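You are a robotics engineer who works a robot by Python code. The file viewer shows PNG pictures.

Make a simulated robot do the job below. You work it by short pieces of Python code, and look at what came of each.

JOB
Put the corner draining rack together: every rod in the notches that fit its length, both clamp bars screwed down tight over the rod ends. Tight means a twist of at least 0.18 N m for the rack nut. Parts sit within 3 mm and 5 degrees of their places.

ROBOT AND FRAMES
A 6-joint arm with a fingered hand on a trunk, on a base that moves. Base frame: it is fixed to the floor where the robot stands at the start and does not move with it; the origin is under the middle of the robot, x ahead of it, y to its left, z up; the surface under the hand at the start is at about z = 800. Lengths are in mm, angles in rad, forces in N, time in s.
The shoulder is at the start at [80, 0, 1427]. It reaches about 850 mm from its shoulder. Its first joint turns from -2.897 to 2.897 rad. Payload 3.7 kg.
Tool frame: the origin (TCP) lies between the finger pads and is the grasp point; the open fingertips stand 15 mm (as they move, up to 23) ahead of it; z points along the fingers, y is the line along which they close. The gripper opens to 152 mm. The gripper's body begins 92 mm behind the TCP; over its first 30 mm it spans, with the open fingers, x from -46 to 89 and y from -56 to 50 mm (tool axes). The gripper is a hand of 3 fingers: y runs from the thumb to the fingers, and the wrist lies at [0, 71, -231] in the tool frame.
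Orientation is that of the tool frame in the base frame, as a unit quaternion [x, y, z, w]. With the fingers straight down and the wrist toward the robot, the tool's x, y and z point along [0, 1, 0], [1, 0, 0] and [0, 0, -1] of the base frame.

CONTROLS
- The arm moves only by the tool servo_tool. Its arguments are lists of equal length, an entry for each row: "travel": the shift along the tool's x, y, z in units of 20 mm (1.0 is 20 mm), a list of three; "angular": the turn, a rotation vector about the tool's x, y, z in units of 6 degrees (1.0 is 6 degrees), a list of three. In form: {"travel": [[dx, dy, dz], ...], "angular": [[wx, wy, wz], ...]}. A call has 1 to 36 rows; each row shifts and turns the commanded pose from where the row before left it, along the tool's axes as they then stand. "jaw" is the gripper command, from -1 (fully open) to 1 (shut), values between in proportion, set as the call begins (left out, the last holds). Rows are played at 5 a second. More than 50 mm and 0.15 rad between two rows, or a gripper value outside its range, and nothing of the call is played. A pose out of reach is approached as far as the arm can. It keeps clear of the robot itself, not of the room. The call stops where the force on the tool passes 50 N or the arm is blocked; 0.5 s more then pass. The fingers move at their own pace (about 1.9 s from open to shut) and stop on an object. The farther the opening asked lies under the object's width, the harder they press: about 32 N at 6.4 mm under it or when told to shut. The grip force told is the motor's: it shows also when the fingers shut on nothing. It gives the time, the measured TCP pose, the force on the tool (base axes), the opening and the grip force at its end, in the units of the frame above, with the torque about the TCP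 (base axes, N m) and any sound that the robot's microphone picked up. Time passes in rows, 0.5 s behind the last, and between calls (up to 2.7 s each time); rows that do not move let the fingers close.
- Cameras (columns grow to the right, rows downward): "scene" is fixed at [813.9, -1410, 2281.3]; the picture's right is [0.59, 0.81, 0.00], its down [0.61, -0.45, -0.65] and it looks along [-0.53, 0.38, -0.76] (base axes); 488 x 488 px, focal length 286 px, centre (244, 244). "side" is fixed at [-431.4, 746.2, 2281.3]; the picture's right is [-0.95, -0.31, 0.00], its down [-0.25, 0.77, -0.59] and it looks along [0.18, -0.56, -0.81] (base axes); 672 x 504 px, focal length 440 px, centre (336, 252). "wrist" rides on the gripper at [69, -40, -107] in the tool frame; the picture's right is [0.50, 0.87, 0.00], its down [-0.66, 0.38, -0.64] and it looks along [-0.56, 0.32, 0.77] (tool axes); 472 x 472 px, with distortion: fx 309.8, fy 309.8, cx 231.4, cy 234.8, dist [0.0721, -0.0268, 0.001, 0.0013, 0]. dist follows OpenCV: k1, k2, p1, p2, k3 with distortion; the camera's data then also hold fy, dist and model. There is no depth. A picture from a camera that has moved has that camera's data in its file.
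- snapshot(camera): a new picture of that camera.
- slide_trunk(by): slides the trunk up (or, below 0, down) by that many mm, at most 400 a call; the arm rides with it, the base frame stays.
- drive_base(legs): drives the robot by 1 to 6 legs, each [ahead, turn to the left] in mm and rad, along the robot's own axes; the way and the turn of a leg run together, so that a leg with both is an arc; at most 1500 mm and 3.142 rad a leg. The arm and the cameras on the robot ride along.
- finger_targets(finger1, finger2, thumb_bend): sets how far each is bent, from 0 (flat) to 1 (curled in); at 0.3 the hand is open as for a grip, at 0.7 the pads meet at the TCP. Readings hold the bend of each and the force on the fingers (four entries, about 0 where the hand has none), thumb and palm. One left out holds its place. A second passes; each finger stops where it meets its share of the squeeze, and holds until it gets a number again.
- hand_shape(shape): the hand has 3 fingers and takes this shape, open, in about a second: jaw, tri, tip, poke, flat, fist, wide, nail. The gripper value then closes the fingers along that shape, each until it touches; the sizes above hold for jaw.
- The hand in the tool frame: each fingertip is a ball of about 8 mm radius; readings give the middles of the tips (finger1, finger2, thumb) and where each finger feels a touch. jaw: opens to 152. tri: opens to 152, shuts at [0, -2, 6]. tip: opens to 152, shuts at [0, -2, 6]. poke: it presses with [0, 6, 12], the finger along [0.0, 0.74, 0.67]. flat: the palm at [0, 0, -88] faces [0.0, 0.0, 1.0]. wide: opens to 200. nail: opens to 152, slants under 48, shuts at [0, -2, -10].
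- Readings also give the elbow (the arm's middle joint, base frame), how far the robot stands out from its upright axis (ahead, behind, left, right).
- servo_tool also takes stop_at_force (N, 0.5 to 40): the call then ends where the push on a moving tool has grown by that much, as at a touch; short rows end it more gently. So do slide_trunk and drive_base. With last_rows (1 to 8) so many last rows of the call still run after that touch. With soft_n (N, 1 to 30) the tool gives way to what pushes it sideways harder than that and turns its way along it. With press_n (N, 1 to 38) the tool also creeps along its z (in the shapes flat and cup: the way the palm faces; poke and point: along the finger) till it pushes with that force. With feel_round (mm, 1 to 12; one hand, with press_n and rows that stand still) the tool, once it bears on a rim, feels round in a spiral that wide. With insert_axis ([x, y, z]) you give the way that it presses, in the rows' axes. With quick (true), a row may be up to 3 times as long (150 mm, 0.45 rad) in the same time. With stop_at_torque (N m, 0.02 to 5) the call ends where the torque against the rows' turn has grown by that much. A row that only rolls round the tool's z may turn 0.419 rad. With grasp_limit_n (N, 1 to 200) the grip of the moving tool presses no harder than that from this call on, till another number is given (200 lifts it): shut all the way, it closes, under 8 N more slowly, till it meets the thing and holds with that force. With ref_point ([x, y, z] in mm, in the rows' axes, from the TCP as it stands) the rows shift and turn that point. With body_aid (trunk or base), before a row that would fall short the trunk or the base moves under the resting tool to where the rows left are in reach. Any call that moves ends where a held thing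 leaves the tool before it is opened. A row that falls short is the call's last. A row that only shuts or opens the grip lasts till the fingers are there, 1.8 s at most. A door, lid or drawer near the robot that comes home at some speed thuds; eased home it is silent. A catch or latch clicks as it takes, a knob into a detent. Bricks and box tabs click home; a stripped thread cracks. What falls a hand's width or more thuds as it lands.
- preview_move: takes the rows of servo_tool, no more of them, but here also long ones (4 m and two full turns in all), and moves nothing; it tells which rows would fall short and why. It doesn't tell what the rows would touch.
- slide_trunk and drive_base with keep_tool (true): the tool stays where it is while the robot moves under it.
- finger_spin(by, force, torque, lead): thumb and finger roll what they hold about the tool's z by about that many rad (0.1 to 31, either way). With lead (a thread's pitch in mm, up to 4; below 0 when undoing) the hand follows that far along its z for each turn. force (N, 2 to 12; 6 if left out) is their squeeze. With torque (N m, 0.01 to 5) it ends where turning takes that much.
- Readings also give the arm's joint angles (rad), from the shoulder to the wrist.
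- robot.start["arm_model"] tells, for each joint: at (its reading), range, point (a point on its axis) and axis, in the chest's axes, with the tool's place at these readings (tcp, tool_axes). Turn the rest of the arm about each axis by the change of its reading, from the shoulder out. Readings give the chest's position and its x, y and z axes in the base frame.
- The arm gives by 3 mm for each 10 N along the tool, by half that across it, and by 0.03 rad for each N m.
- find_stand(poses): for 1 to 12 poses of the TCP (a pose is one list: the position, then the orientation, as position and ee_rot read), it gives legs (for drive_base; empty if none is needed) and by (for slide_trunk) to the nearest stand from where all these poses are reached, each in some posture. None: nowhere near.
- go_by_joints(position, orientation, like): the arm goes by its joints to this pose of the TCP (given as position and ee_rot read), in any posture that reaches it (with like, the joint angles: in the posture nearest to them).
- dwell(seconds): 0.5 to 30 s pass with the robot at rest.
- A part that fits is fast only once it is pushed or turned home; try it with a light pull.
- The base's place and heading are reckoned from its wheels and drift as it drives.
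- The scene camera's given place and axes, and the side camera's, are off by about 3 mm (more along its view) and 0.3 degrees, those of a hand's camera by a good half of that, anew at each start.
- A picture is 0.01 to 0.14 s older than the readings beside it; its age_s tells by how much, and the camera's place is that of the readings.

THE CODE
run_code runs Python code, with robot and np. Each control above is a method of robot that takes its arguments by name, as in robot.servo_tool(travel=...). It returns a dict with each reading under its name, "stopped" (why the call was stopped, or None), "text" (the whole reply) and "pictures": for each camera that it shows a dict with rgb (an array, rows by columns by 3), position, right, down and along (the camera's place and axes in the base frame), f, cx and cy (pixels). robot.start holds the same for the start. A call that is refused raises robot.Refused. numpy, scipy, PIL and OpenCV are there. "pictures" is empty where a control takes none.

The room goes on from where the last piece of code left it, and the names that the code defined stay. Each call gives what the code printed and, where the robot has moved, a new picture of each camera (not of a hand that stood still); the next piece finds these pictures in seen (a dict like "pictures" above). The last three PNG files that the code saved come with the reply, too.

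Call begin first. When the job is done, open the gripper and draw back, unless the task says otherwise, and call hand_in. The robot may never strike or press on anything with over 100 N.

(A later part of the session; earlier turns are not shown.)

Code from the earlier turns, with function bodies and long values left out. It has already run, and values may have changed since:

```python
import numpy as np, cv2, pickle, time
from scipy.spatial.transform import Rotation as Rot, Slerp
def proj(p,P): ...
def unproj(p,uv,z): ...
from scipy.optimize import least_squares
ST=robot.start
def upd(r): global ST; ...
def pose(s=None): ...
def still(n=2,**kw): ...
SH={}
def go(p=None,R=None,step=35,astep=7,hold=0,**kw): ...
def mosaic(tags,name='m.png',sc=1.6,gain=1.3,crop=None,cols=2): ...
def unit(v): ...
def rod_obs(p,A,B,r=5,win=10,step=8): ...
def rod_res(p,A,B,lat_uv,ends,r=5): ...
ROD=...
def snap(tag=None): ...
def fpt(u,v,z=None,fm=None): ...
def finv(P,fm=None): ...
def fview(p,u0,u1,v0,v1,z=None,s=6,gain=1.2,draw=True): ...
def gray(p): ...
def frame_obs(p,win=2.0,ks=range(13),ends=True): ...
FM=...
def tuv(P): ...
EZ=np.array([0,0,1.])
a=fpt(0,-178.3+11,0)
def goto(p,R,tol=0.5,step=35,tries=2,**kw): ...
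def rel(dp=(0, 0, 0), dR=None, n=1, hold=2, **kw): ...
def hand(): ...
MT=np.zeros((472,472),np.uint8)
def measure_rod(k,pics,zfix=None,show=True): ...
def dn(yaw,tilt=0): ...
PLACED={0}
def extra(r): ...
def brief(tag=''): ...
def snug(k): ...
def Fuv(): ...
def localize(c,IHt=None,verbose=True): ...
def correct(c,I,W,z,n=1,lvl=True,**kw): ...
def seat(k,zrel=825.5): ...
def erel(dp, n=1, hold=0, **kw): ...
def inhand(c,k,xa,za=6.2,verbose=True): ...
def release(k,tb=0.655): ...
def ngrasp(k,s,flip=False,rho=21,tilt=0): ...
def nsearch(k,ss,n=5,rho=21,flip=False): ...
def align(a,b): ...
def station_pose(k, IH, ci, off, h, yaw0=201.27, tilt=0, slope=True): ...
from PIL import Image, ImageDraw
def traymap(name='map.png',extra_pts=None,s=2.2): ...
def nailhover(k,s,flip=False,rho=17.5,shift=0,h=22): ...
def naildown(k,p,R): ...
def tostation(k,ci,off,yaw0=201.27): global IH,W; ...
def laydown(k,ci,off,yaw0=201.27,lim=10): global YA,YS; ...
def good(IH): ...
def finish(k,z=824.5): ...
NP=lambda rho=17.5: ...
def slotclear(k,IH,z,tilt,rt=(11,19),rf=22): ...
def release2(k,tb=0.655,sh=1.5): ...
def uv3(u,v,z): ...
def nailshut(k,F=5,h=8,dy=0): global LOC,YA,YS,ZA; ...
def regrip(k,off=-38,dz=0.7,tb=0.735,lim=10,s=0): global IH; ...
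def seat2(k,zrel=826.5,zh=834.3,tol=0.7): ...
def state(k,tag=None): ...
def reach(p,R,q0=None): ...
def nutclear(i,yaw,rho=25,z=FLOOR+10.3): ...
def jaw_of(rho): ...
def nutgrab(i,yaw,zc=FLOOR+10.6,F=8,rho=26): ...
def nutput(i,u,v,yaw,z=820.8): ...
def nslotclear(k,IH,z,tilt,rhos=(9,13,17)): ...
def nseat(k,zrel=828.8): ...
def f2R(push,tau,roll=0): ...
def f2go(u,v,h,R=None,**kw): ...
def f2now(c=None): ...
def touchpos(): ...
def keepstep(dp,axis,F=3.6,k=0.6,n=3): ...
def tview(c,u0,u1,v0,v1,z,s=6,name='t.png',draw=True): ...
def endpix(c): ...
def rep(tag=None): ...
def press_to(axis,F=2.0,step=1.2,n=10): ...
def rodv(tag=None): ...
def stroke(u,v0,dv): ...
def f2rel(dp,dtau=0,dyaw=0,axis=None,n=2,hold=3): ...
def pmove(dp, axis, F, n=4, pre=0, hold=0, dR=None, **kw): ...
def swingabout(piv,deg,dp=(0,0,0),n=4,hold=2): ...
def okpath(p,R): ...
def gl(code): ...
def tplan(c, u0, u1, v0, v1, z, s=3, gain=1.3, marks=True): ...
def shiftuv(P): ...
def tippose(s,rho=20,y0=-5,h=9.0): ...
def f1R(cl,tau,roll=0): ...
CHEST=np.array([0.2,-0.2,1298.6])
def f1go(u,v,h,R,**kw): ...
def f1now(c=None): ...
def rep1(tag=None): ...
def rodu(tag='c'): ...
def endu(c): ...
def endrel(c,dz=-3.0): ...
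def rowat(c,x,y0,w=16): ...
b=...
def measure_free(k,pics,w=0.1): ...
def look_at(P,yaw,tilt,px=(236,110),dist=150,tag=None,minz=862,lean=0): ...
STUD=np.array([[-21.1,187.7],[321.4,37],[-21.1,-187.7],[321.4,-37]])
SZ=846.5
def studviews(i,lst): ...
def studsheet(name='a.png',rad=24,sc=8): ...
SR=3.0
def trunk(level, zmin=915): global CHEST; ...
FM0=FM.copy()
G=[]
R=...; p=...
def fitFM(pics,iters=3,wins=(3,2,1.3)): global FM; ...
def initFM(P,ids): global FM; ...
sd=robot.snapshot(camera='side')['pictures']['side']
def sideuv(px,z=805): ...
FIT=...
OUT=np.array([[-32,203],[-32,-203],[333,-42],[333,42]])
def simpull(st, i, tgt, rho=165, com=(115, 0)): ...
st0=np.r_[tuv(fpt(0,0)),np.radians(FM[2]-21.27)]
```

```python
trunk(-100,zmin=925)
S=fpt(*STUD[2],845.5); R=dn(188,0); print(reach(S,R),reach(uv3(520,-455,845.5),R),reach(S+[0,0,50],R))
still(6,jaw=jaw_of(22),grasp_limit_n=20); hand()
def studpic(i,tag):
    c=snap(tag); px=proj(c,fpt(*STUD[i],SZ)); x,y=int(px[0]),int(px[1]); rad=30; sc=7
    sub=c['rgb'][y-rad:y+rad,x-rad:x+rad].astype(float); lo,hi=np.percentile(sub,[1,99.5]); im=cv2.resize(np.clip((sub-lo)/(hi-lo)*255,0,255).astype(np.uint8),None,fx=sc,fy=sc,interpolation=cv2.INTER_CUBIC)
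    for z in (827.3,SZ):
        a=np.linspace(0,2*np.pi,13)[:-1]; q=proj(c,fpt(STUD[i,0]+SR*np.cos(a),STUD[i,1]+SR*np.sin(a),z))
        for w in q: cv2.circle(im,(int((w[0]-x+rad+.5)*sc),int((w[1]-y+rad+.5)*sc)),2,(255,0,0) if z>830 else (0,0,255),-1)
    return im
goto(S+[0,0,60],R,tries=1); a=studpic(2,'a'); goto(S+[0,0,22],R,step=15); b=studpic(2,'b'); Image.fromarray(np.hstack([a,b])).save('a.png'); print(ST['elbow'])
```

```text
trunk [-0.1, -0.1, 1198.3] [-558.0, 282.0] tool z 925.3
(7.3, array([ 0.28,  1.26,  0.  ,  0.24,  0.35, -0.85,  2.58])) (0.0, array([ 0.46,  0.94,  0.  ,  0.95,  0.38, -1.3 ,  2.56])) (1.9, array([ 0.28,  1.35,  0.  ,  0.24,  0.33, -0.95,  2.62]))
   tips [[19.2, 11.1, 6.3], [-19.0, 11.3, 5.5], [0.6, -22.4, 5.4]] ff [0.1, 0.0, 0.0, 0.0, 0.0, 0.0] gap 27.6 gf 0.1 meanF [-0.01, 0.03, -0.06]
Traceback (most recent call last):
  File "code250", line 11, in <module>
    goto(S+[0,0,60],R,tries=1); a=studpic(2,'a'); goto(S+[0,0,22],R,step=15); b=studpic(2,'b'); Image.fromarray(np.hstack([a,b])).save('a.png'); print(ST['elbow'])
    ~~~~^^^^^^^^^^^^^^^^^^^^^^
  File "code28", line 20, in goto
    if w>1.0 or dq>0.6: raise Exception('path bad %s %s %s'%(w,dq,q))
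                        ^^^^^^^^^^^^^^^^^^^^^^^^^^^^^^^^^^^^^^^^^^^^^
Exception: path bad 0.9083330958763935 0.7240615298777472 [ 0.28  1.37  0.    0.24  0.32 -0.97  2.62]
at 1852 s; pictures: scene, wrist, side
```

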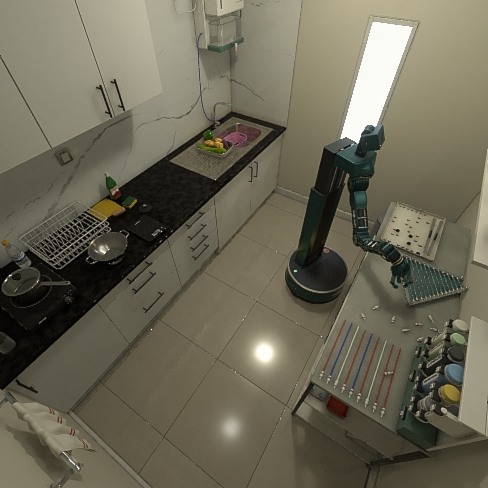

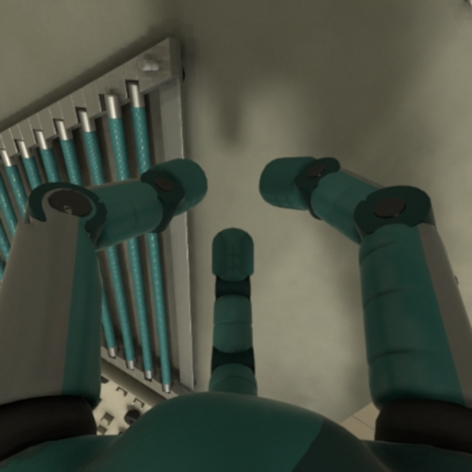

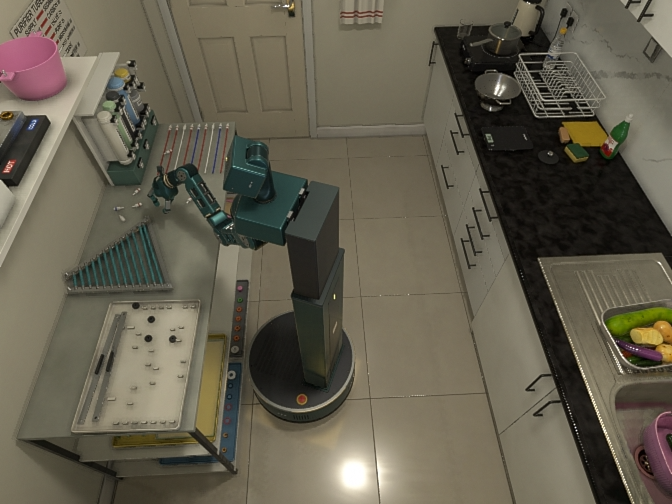

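```python
R=dn(186,8); S=fpt(*STUD[2],839.8)-R@[0,0,6]; print(reach(S,R),reach(S+uv3(520,-455,0)-uv3(624,-413,0),R),reach(S+[0,0,50],R))
goto(S+[0,0,60],R,tries=1); a=studpic(2,'a'); goto(S+[0,0,24],R,step=15); b=studpic(2,'b'); Image.fromarray(np.hstack([a,b])).save('a.png'); print(ST['elbow'])
```

```text
(0.0, array([ 0.3 ,  1.03,  0.  ,  0.72,  0.36, -0.98,  2.66])) (0.0, array([ 0.48,  0.82,  0.  ,  1.16,  0.45, -1.27,  2.58])) (0.0, array([ 0.3 ,  1.06,  0.  ,  0.83,  0.33, -1.12,  2.72]))
[379.9, -90.8, 1058.6]
at 1855 s; pictures: scene, wrist, side, a.png
```

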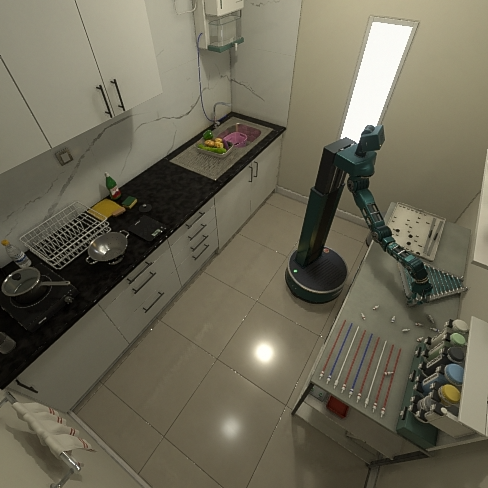

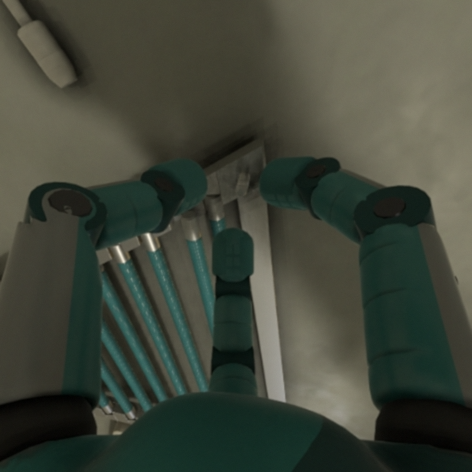

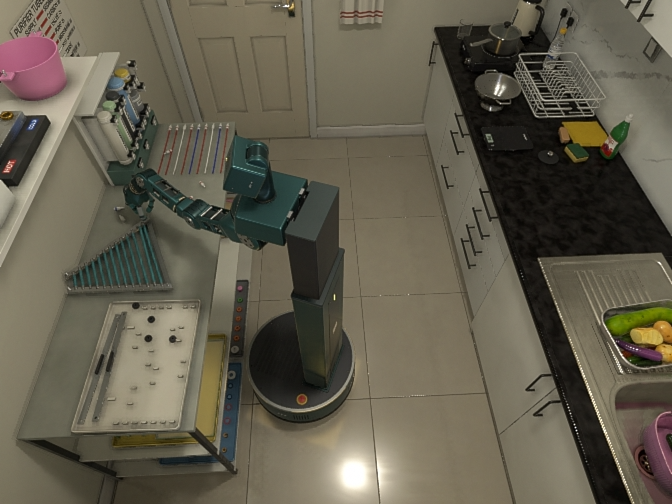

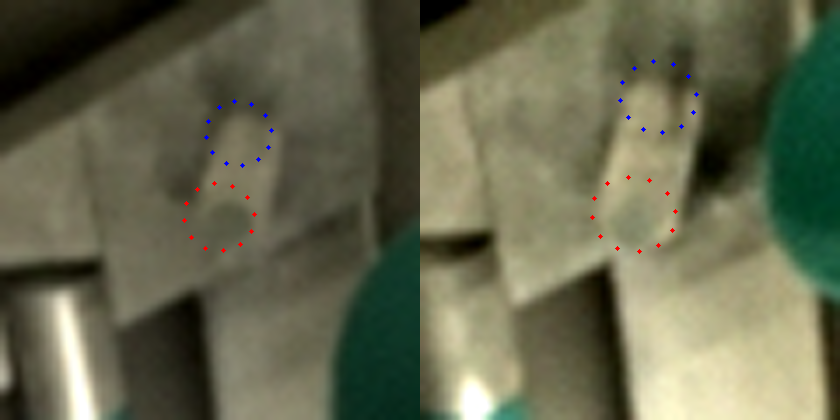

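```python
goto(S,R,step=4,tries=1,stop_at_force=4); brief()
r=still(8,jaw=1,grasp_limit_n=22); extra(r); hand(); snap('a')
d=uv3(520,-455,0)-uv3(624.3,-413.2,0); rel(unit(d)*25,n=8,hold=2,stop_at_force=20); hand(); brief(); snap('b'); mosaic(['a','b'],sc=1.6)
```

```text
t1857 p [ 729.1 -160.1  847.4] yaw 185.8 tilt 7.6 F [1.0, 0.3, 0.9] T [-0.02, 0.0, 0.0] gap 27.6 gf 0.0 q [ 0.3   1.03  0.    0.72  0.35 -0.99  2.67] 
  >> touch: [[2.2, 0.4, 5.2], [-2.5, 0.9, 6.3], [-0.7, -2.9, 4.1]]
  >> touch: [[2.2, 0.4, 5.2], [-2.5, 0.9, 6.3], [-0.7, -2.9, 4.1]]
   tips [[5.9, 4.4, 4.7], [-7.1, 4.4, 6.3], [0.0, -8.6, 6.5]] ff [13.4, 14.5, 0.1, 0.1, 13.9, 0.0] gap 2.0 gf 15.3 meanF [-0.24, -0.09, 0.14]
  >> stopped in row 6: the held thing left the tool; the commanded pose is 
   tips [[1.8, 1.7, 3.3], [-4.4, 3.0, 4.0], [0.6, -5.9, 4.6]] ff [0.0, 0.1, 0.0, 0.0, 0.0, 0.1] gap 0.9 gf 22.2 meanF [-0.24, -0.09, 0.14]
 t1861 p [ 720.4 -169.1  844.4] yaw 185.8 tilt 8.0 F [-0.3, -0.9, -0.1] T [0.01, 0.03, -0.03] gap 0.9 gf 22.2 q [ 0.32  0.99  0.    0.8   0.36 -1.03  2.66] STOP
at 1861 s; pictures: scene, wrist, side, m.png
```

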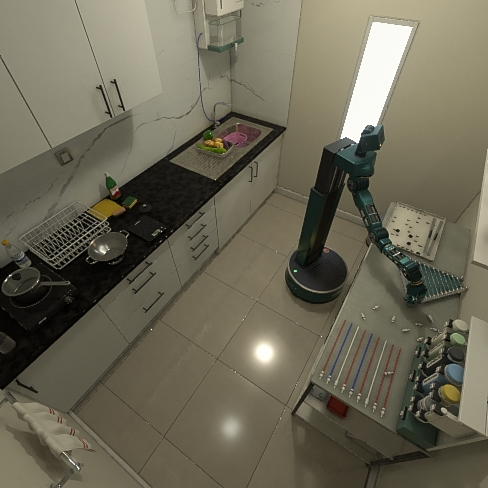

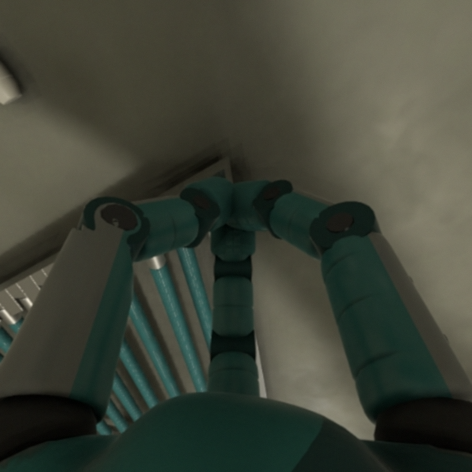

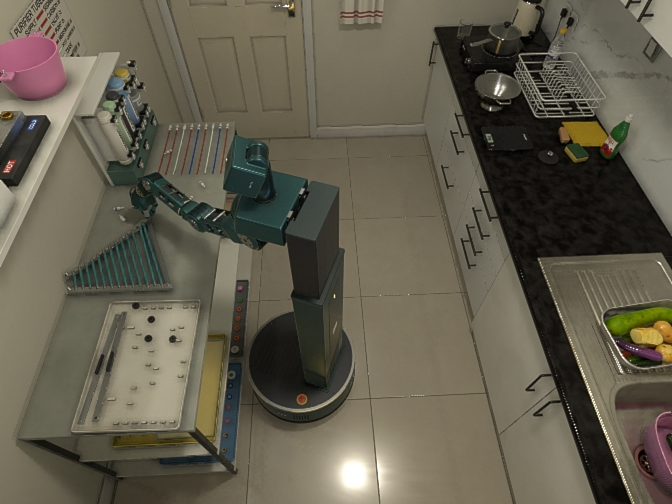

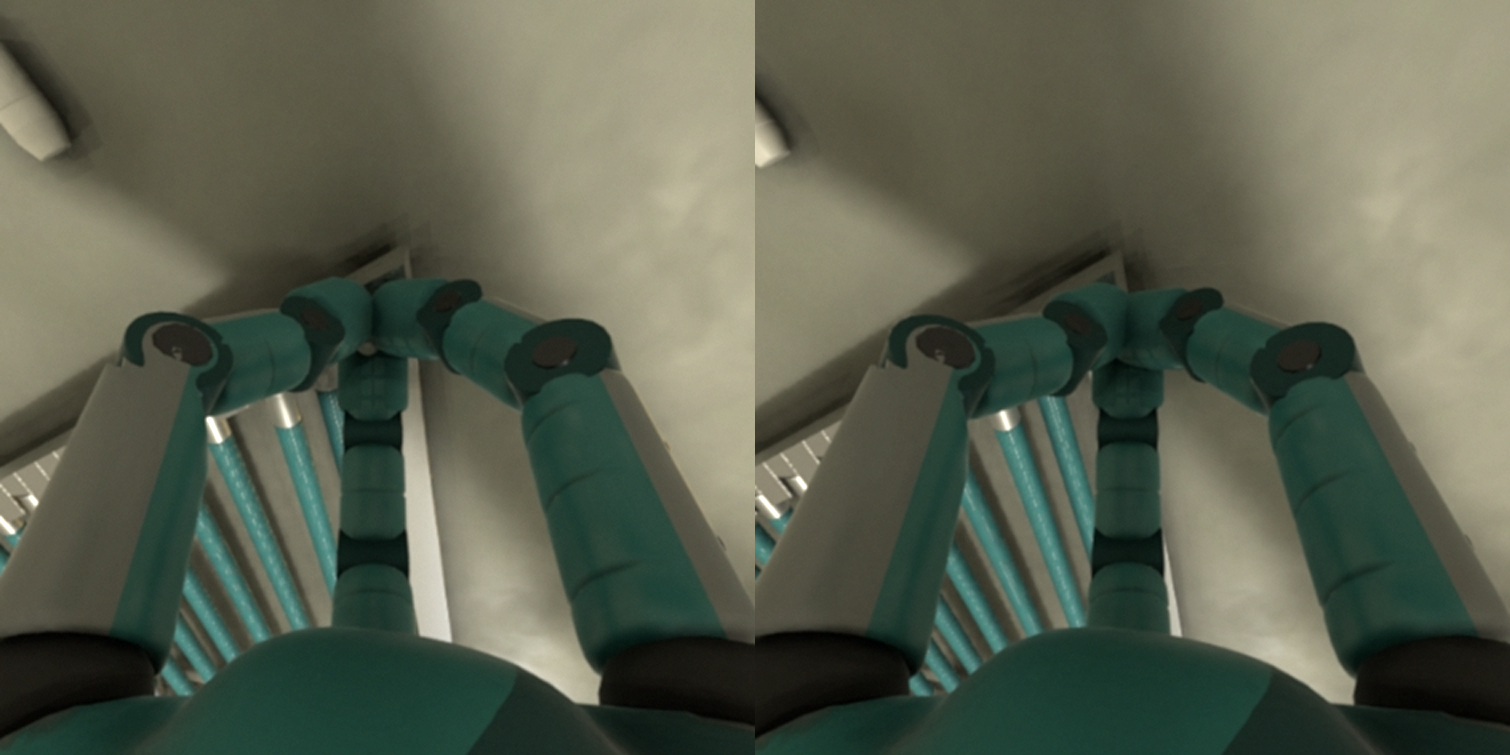

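```python
erel((0,0,30),n=3,hold=1); still(5,jaw=jaw_of(24))
R=dn(200,12); S=fpt(*STUD[2],839.8)-R@[0,0,6]; print(reach(S,R))
goto(S+[0,0,30],R,tries=1); a=studpic(2,'a'); Image.fromarray(a).save('a.png'); mosaic(['a'],sc=1.6,cols=1)
```

```text
(0.0, array([ 0.35,  1.04,  0.  ,  0.67,  0.63, -1.03,  2.3 ]))
at 1865 s; pictures: scene, wrist, side, a.png, m.png
```

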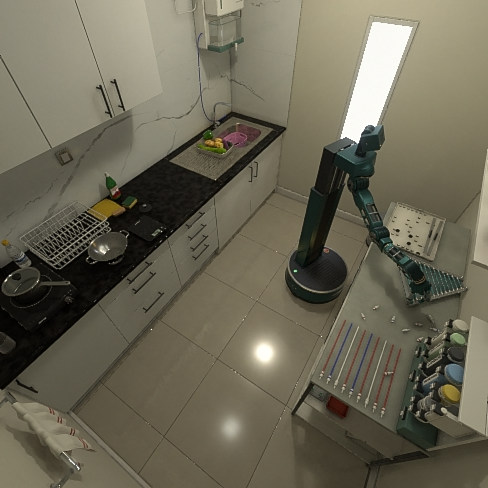

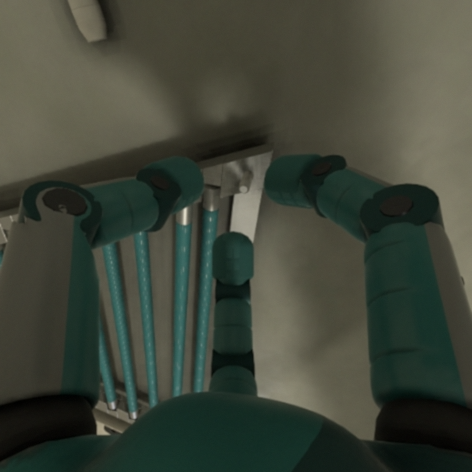

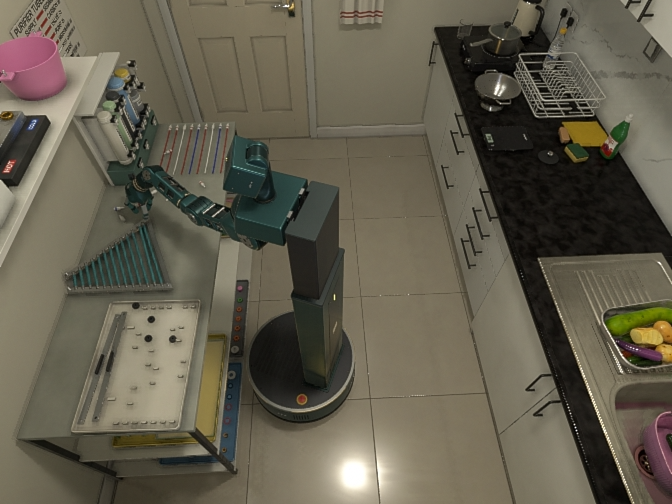

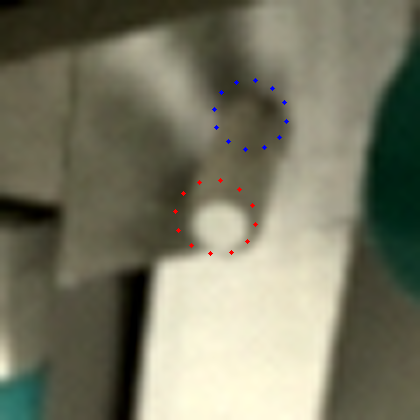

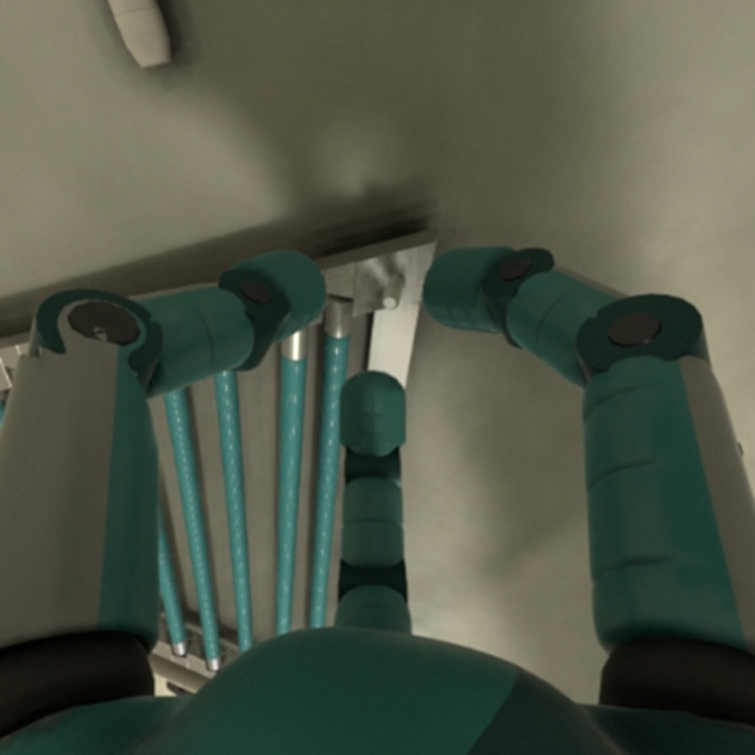

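```python
still(6,jaw=1,grasp_limit_n=25); hand()
R=dn(210,15); yh=unit(R[:,1]*[1,1,0]); S=fpt(*STUD[2],839.0)-R@[0,3,6]-yh*13; print(reach(S,R))
goto(S+[0,0,25],R,tries=1); goto(S,R,step=5,tries=1,stop_at_force=4); brief(); snap('a')
rel(yh*4,hold=3); print(Fuv(),ST['finger forces']); touchpos()
d=unit(uv3(520,-455,0)-uv3(624.3,-413.2,0))
for i in range(4):
    r=rel(d*4,n=2,hold=3,stop_at_force=22); print(tuv(pose()[0]),Fuv(),ST['finger forces'],ST['fingertips']); 
    if r['stopped']: break
snap('b'); mosaic(['a','b'],sc=1.6)
```

```text
tips [[5.3, 2.4, 5.2], [-5.7, 2.4, 5.3], [-0.3, -5.8, 6.1]] ff [0.0, 0.0, 0.1, 0.1, 0.1, 0.0] gap 0.1 gf 25.5 meanF [-0.08, 0.04, -0.14]
(3.2, array([ 0.37,  1.22,  0.  ,  0.24,  0.9 , -0.95,  1.89]))
Traceback (most recent call last):
  File "code254", line 3, in <module>
    goto(S+[0,0,25],R,tries=1); goto(S,R,step=5,tries=1,stop_at_force=4); brief(); snap('a')
                                ~~~~^^^^^^^^^^^^^^^^^^^^^^^^^^^^^^^^^^^^
  File "code28", line 20, in goto
    if w>1.0 or dq>0.6: raise Exception('path bad %s %s %s'%(w,dq,q))
                        ^^^^^^^^^^^^^^^^^^^^^^^^^^^^^^^^^^^^^^^^^^^^^
Exception: path bad 3.3049650239658614 0.10057511878470307 [ 0.37  1.22  0.    0.24  0.9  -0.95  1.89]
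at 1869 s; pictures: scene, wrist, side
```

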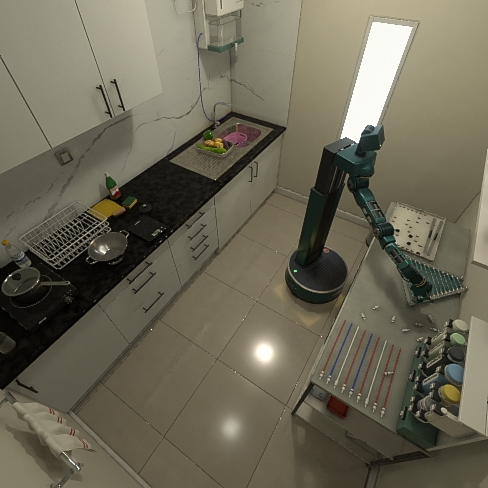

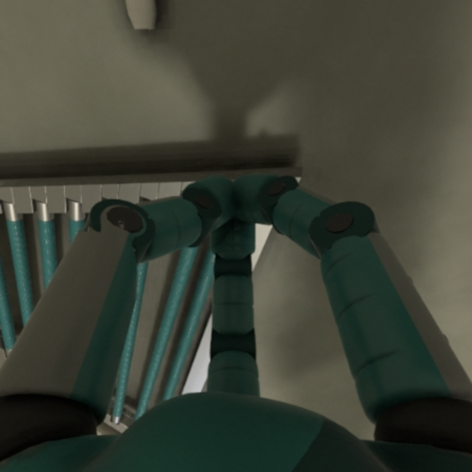

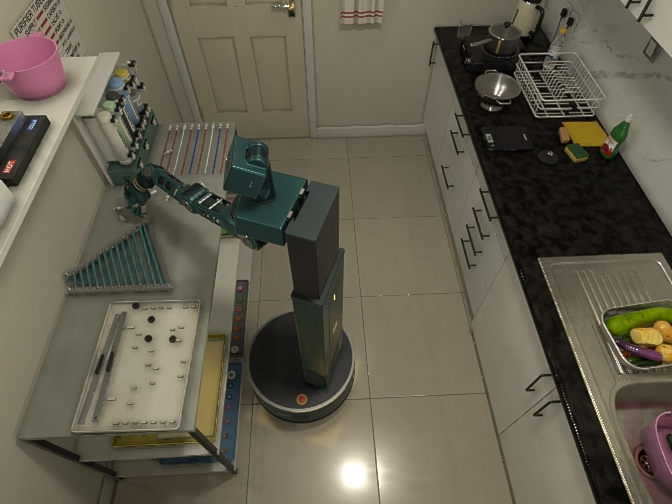

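```python
R=dn(202,16); yh=unit(R[:,1]*[1,1,0]); S=fpt(*STUD[2],839.0)-R@[0,3,6]-yh*13; print(reach(S,R))
goto(S+[0,0,25],R,tries=1); goto(S,R,step=5,tries=1,stop_at_force=4); brief(); snap('a')
rel(yh*4,hold=3); print(Fuv(),ST['finger forces']); touchpos()
d=unit(uv3(520,-450,0)-uv3(624.3,-413.2,0))
for i in range(4):
    r=rel(d*4,n=2,hold=3,stop_at_force=22); print(tuv(pose()[0]),Fuv(),ST['finger forces'],ST['fingertips']); 
    if r['stopped']: break
snap('b'); mosaic(['a','b'],sc=1.6)
```

```text
(0.0, array([ 0.36,  1.07,  0.  ,  0.57,  0.75, -0.96,  2.18]))
 t1871 p [ 745.1 -154.5  845.7] yaw 202.0 tilt 16.0 F [0.3, -0.2, 0.0] T [-0.01, 0.03, 0.01] gap 0.1 gf 24.6 q [ 0.36  1.07  0.    0.56  0.76 -0.96  2.17] 
[-0.07  0.17  0.22] [0.0, 0.0, 0.0, 0.0, 0.0, 0.0]
[ 633.53 -412.74] [ 2.73  1.78 -0.47] [0.0, 0.0, 0.0, 0.0, 0.0, 0.0] [[4.2, 1.8, 5.2], [-3.4, 2.5, 4.9], [0.2, -7.0, 6.6]]
[ 632.19 -414.25] [ 8.57  3.63 -0.47] [0.1, 0.0, 0.0, 0.0, 0.0, 0.1] [[4.2, 1.8, 5.2], [-3.4, 2.5, 4.9], [0.2, -7.0, 6.6]]
[ 627.88 -413.75] [ 8.14  3.88 -0.6 ] [0.2, 0.0, 0.1, 0.0, 0.0, 0.0] [[4.2, 1.8, 5.2], [-3.4, 2.5, 4.9], [0.2, -7.0, 6.6]]
[ 624.62 -414.95] [ 8.09  4.86 -0.3 ] [0.0, 0.0, 0.1, 0.0, 0.0, 0.0] [[4.2, 1.8, 5.2], [-3.4, 2.5, 4.9], [0.2, -7.0, 6.6]]
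at 1877 s; pictures: scene, wrist, side, m.png
```

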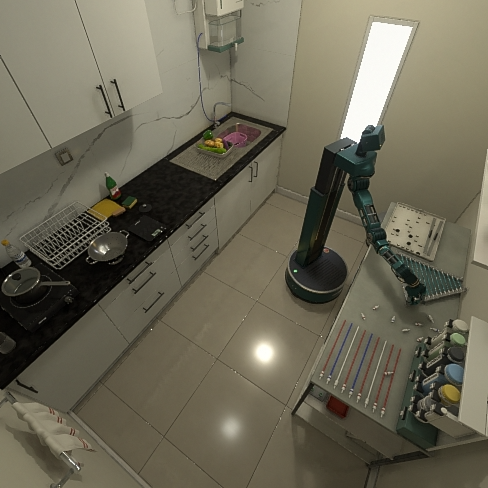

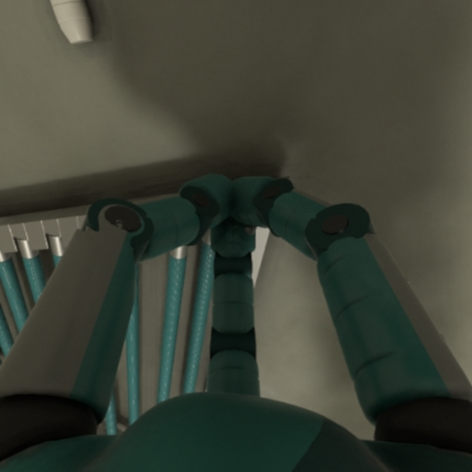

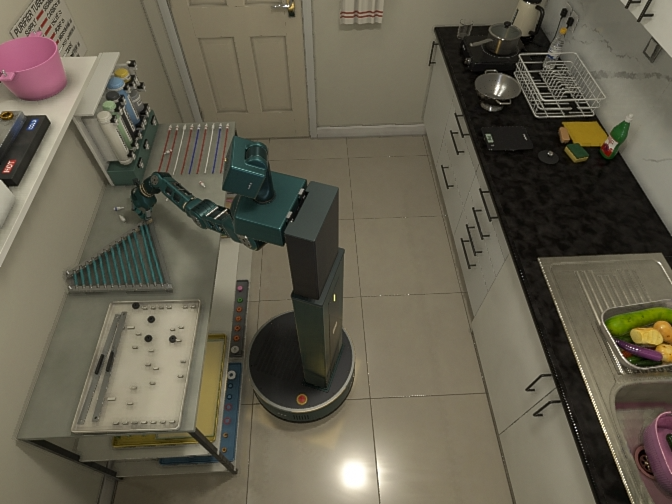

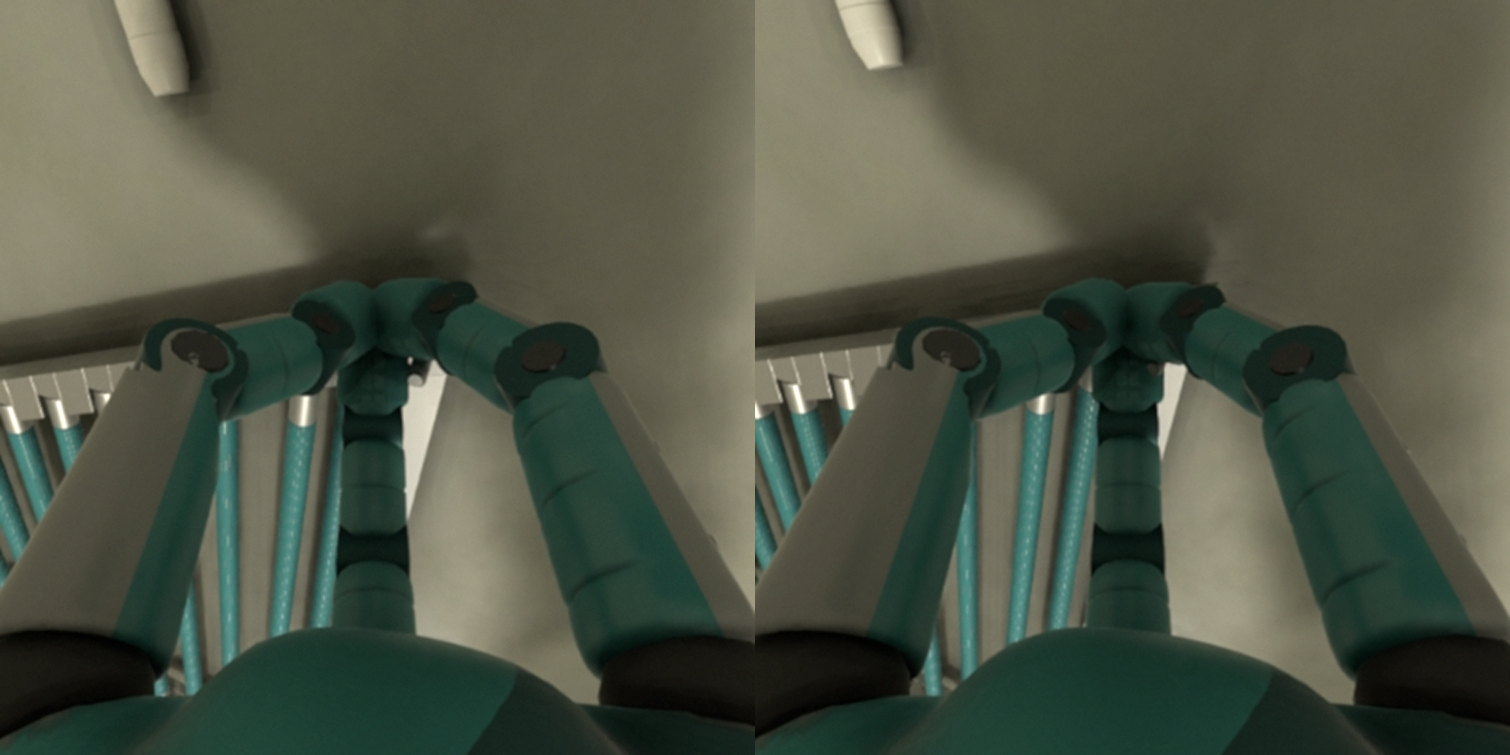

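```python
import time
c=snap('p0'); Image.fromarray(c['rgb']).resize((944,944),Image.BICUBIC).save('a.png')
s=robot.snapshot(camera='side')['pictures']['side']; Image.fromarray(s['rgb']).resize((1344,1008),Image.BICUBIC).save('b.png')
brief(); print(tuv(pose()[0]), ST['mean force'] if 'mean force' in ST else None)
print(ST['text'])
```

```text
t1877 p [ 732.6 -160.1  844.4] yaw 202.0 tilt 16.3 F [5.6, 6.8, -0.2] T [0.04, -0.03, -0.02] gap 0.1 gf 25.1 q [ 0.38  1.    0.    0.72  0.74 -1.03  2.22] 
[ 624.62 -414.95] [5.78, 7.46, -0.3]
clock: 1877.0
position: [732.6, -160.1, 844.4]
ee_rot: [0.821, -0.553, 0.076, -0.12]
force: [5.6, 6.8, -0.2]
mean force: [5.78, 7.46, -0.3]
ft_torque: [0.04, -0.03, -0.02]
finger_gap: 0.1
finger_force: 25.1
shape: tip
bend: [0.71, 0.72, 0.7]
finger forces: [0.0, 0.0, 0.1, 0.0, 0.0, 0.0]
fingertips: [[4.2, 1.8, 5.2], [-3.4, 2.5, 4.9], [0.2, -7.0, 6.6]]
joint angles: [0.38, 1.0, 0.0, 0.717, 0.74, -1.035, 2.22]
elbow: [364.0, -114.0, 1044.3]
joints allow a turn about the tool's z of: [0.524, -0.349]
trunk travel left (down, up): [-559.0, 281.0]
robot x, y, heading: [0.2, -1.6, -0.002]
stands out: [788.0, 268.0, 304.0, 304.0]
chest position: [1.9, 1.5, 1199.2]
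chest axes: [[1.0, 0.0003, -0.0011], [-0.0003, 1.0, -0.0012], [0.0011, 0.0012, 1.0]]
at 1877 s; pictures: a.png, b.png
```

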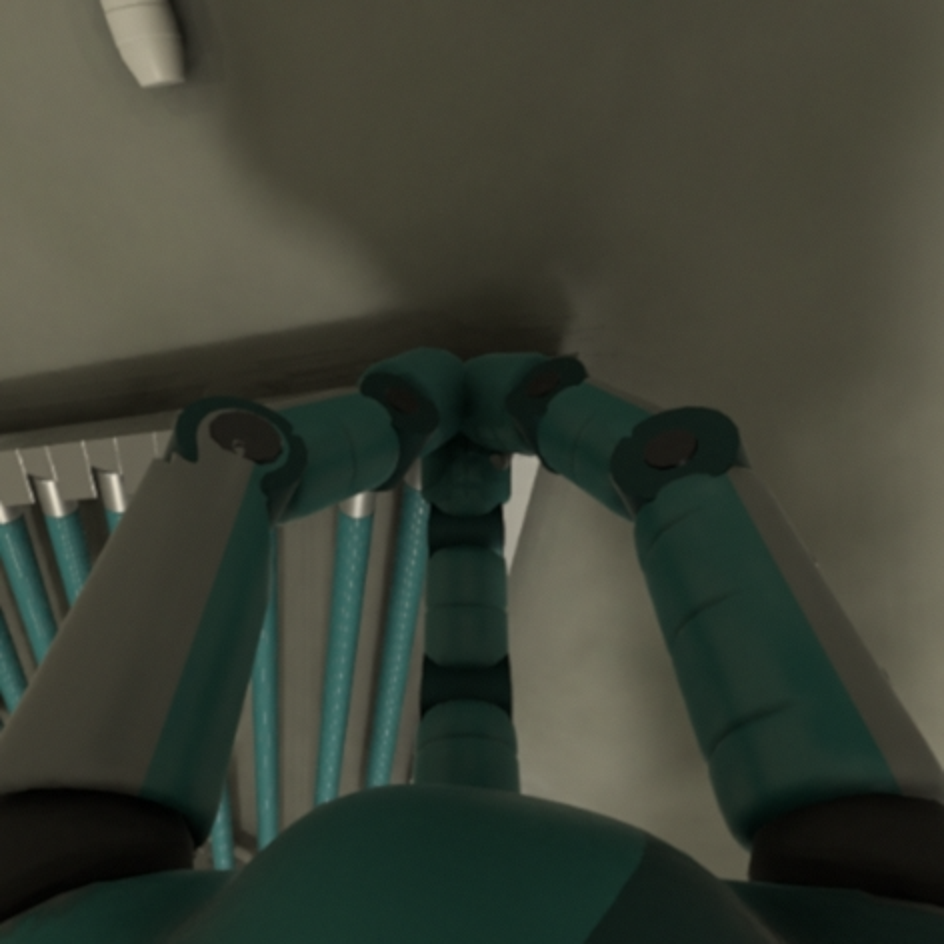

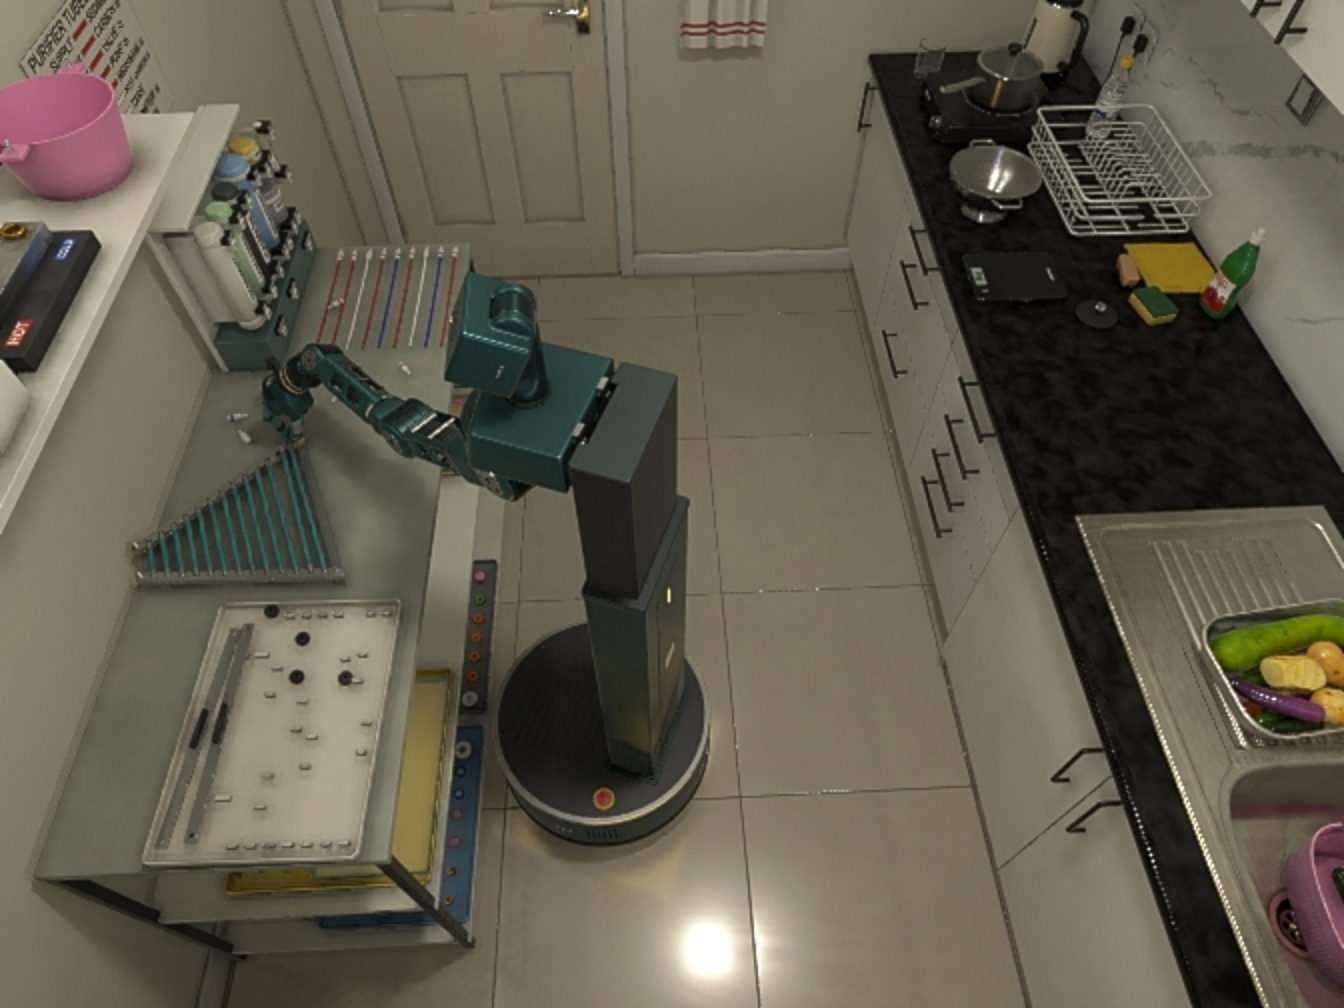

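```python
d=unit(uv3(520,-452,0)-uv3(612.5,-416,0))
for i in range(2):
    r=rel(d*22,n=2,hold=2,stop_at_force=14); print(tuv(pose()[0]),pose()[0][2],Fuv(),r['stopped'])
    if r['stopped']: break
c=snap('p0'); Image.fromarray(c['rgb']).resize((944,944),Image.BICUBIC).save('a.png')
```

```text
[ 604.15 -420.94] 845.7 [8.28 8.03 0.24] None
[ 584.08 -427.29] 844.0 [8.48 9.23 0.54] None
at 1880 s; pictures: scene, wrist, side, a.png
```

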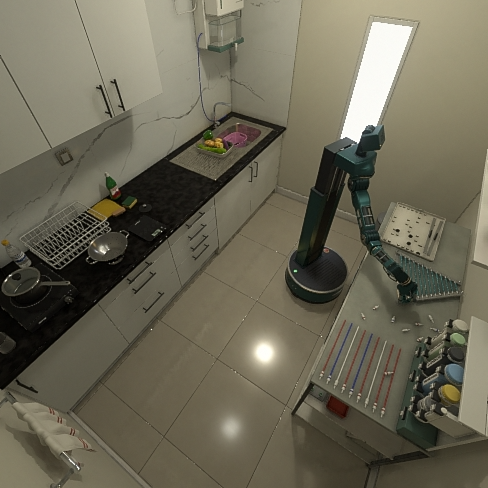

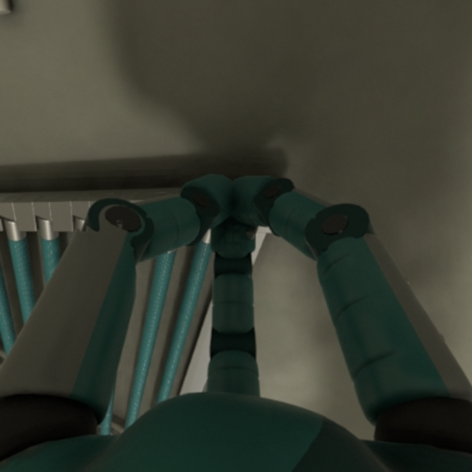

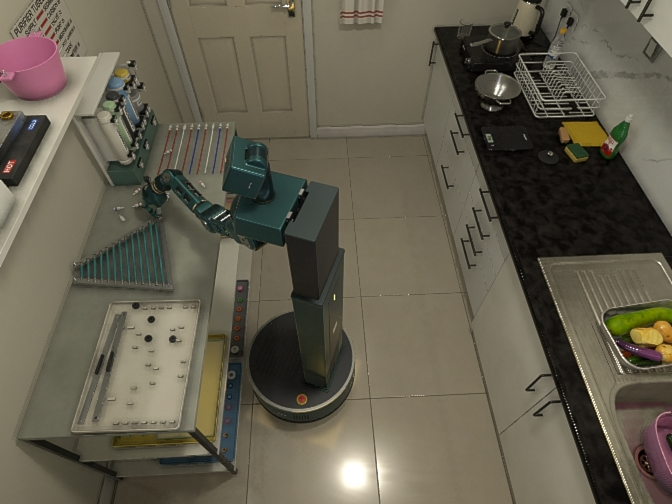

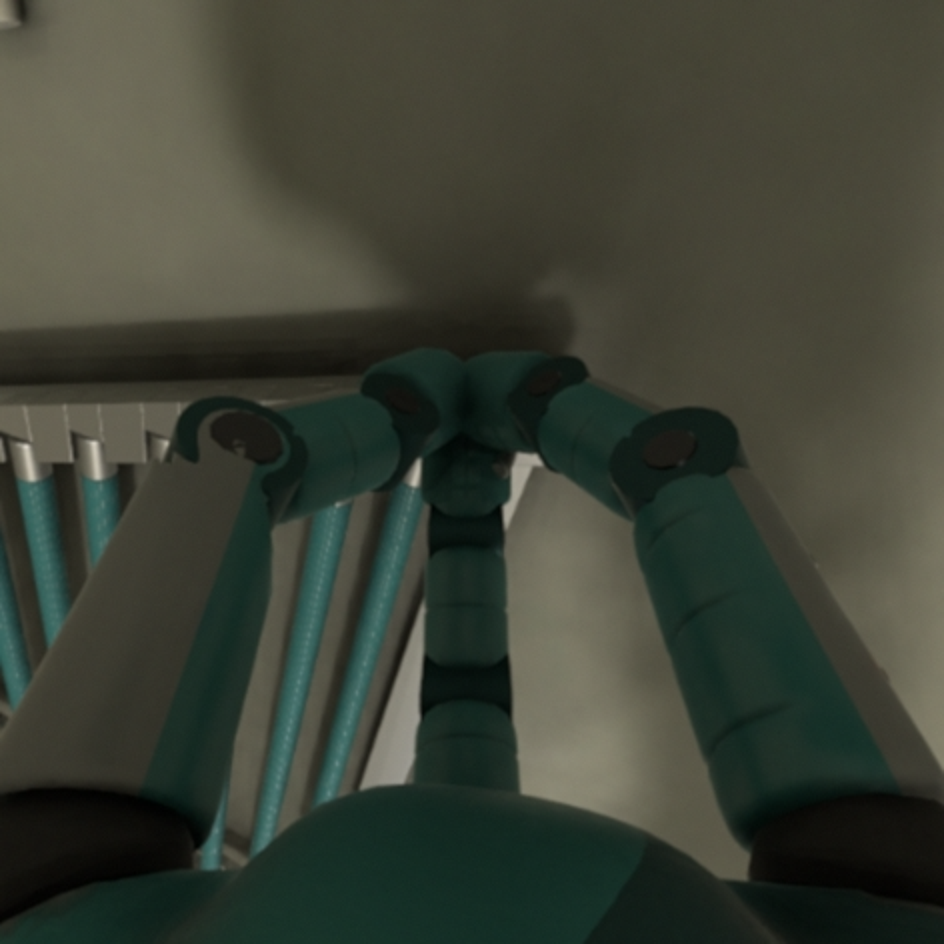

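```python
p,R=pose(); yh=unit(R[:,1]*[1,1,0]); piv=p+R@[0,3,6]+yh*9
R2=dn(222,16); print(reach(p,R2), reach(p+d*60,R2))
```

```text
(1.2, array([ 0.49,  1.21,  0.  ,  0.24,  0.98, -1.21,  1.67])) (0.0, array([ 0.59,  1.01,  0.  ,  0.68,  0.94, -1.44,  1.82]))
at 1880 s; pictures: none, as the robot has not moved
```

```python
for i in range(2):
    p,R=pose(); yh=unit(R[:,1]*[1,1,0]); piv=p+R@[0,3,6]+yh*9
    dR=Rot.from_rotvec(EZ*np.radians(10)).as_matrix()
    r=rel(piv+dR@(p-piv)-p+d*22+EZ*(845.3-p[2]),dR,n=3,hold=2,stop_at_force=14); print(tuv(pose()[0]),pose()[0][2],Fuv(),r['stopped'])
    if r['stopped']: break
brief()
c=snap('p0'); Image.fromarray(c['rgb']).resize((944,944),Image.BICUBIC).save('a.png')
p,R=pose(); yh=unit(R[:,1]*[1,1,0]); print('stud',tuv(p+R@[0,3,6]+yh*9))
```

```text
[ 562.98 -435.17] 847.3 [ 7.19  9.49 -1.  ] None
[ 541.16 -441.06] 845.8 [ 8.4  10.33  0.76] None
 t1883 p [ 664.3 -214.7  845.8] yaw 221.6 tilt 15.8 F [3.8, 10.0, 1.5] T [0.01, 0.03, -0.08] gap 0.1 gf 25.1 q [ 0.56  1.02  0.    0.66  0.94 -1.41  1.83] 
stud [ 531.54 -444.6 ]
at 1883 s; pictures: scene, wrist, side, a.png
```

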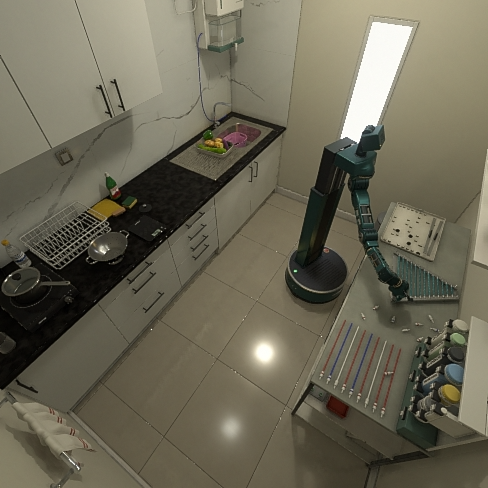

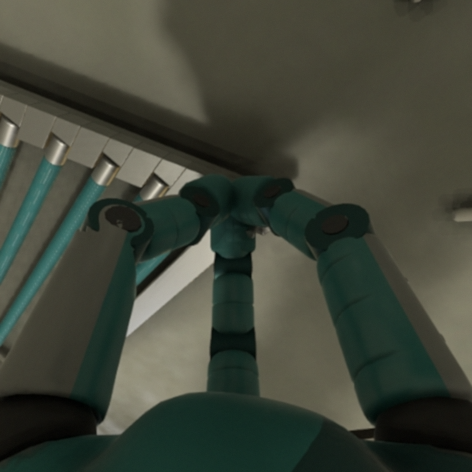

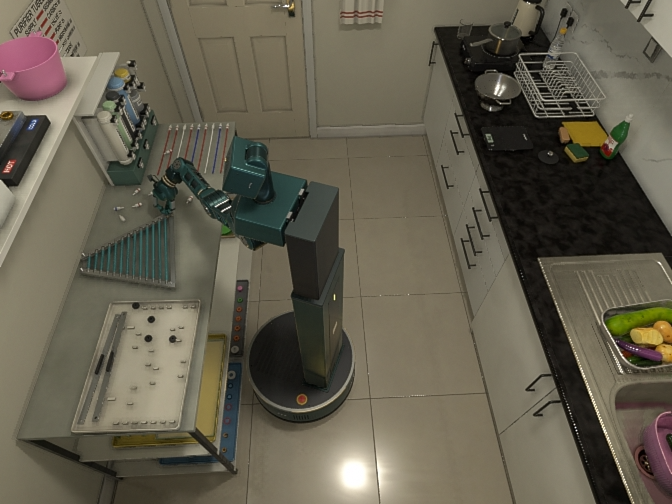

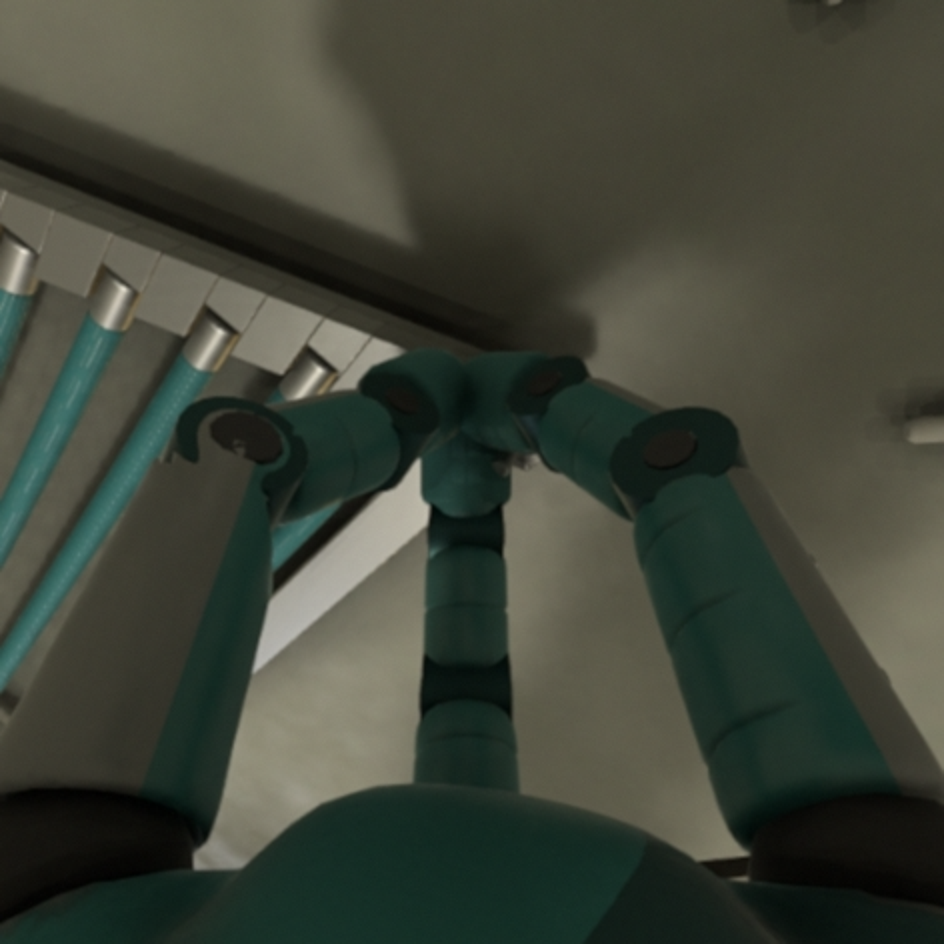

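```python
p,R=pose(); yh=unit(R[:,1]*[1,1,0]); S2=p+R@[0,3,6]+yh*9
f=np.array(ST['mean force'])*[1,1,0]
erel(unit(f)*6,n=2,hold=2); print(Fuv())
erel(EZ*30,n=2,hold=0); erel(EZ*60,n=2,hold=2); brief()
s=robot.snapshot(camera='side')['pictures']['side']
Image.fromarray(s['rgb'][170:330,60:240]).resize((1080,960),Image.BICUBIC).save('b.png')
c=snap('p1'); Image.fromarray(c['rgb']).resize((944,944),Image.BICUBIC).save('a.png')
```

```text
[1.48 3.71 0.62]
 t1886 p [ 664.2 -217.5  935. ] yaw 221.6 tilt 15.6 F [0.1, 0.1, -0.3] T [0.0, -0.03, 0.0] gap 0.1 gf 24.8 q [ 0.56  1.09  0.    0.88  0.92 -1.57  2.05] 
at 1886 s; pictures: scene, wrist, side, b.png, a.png
```

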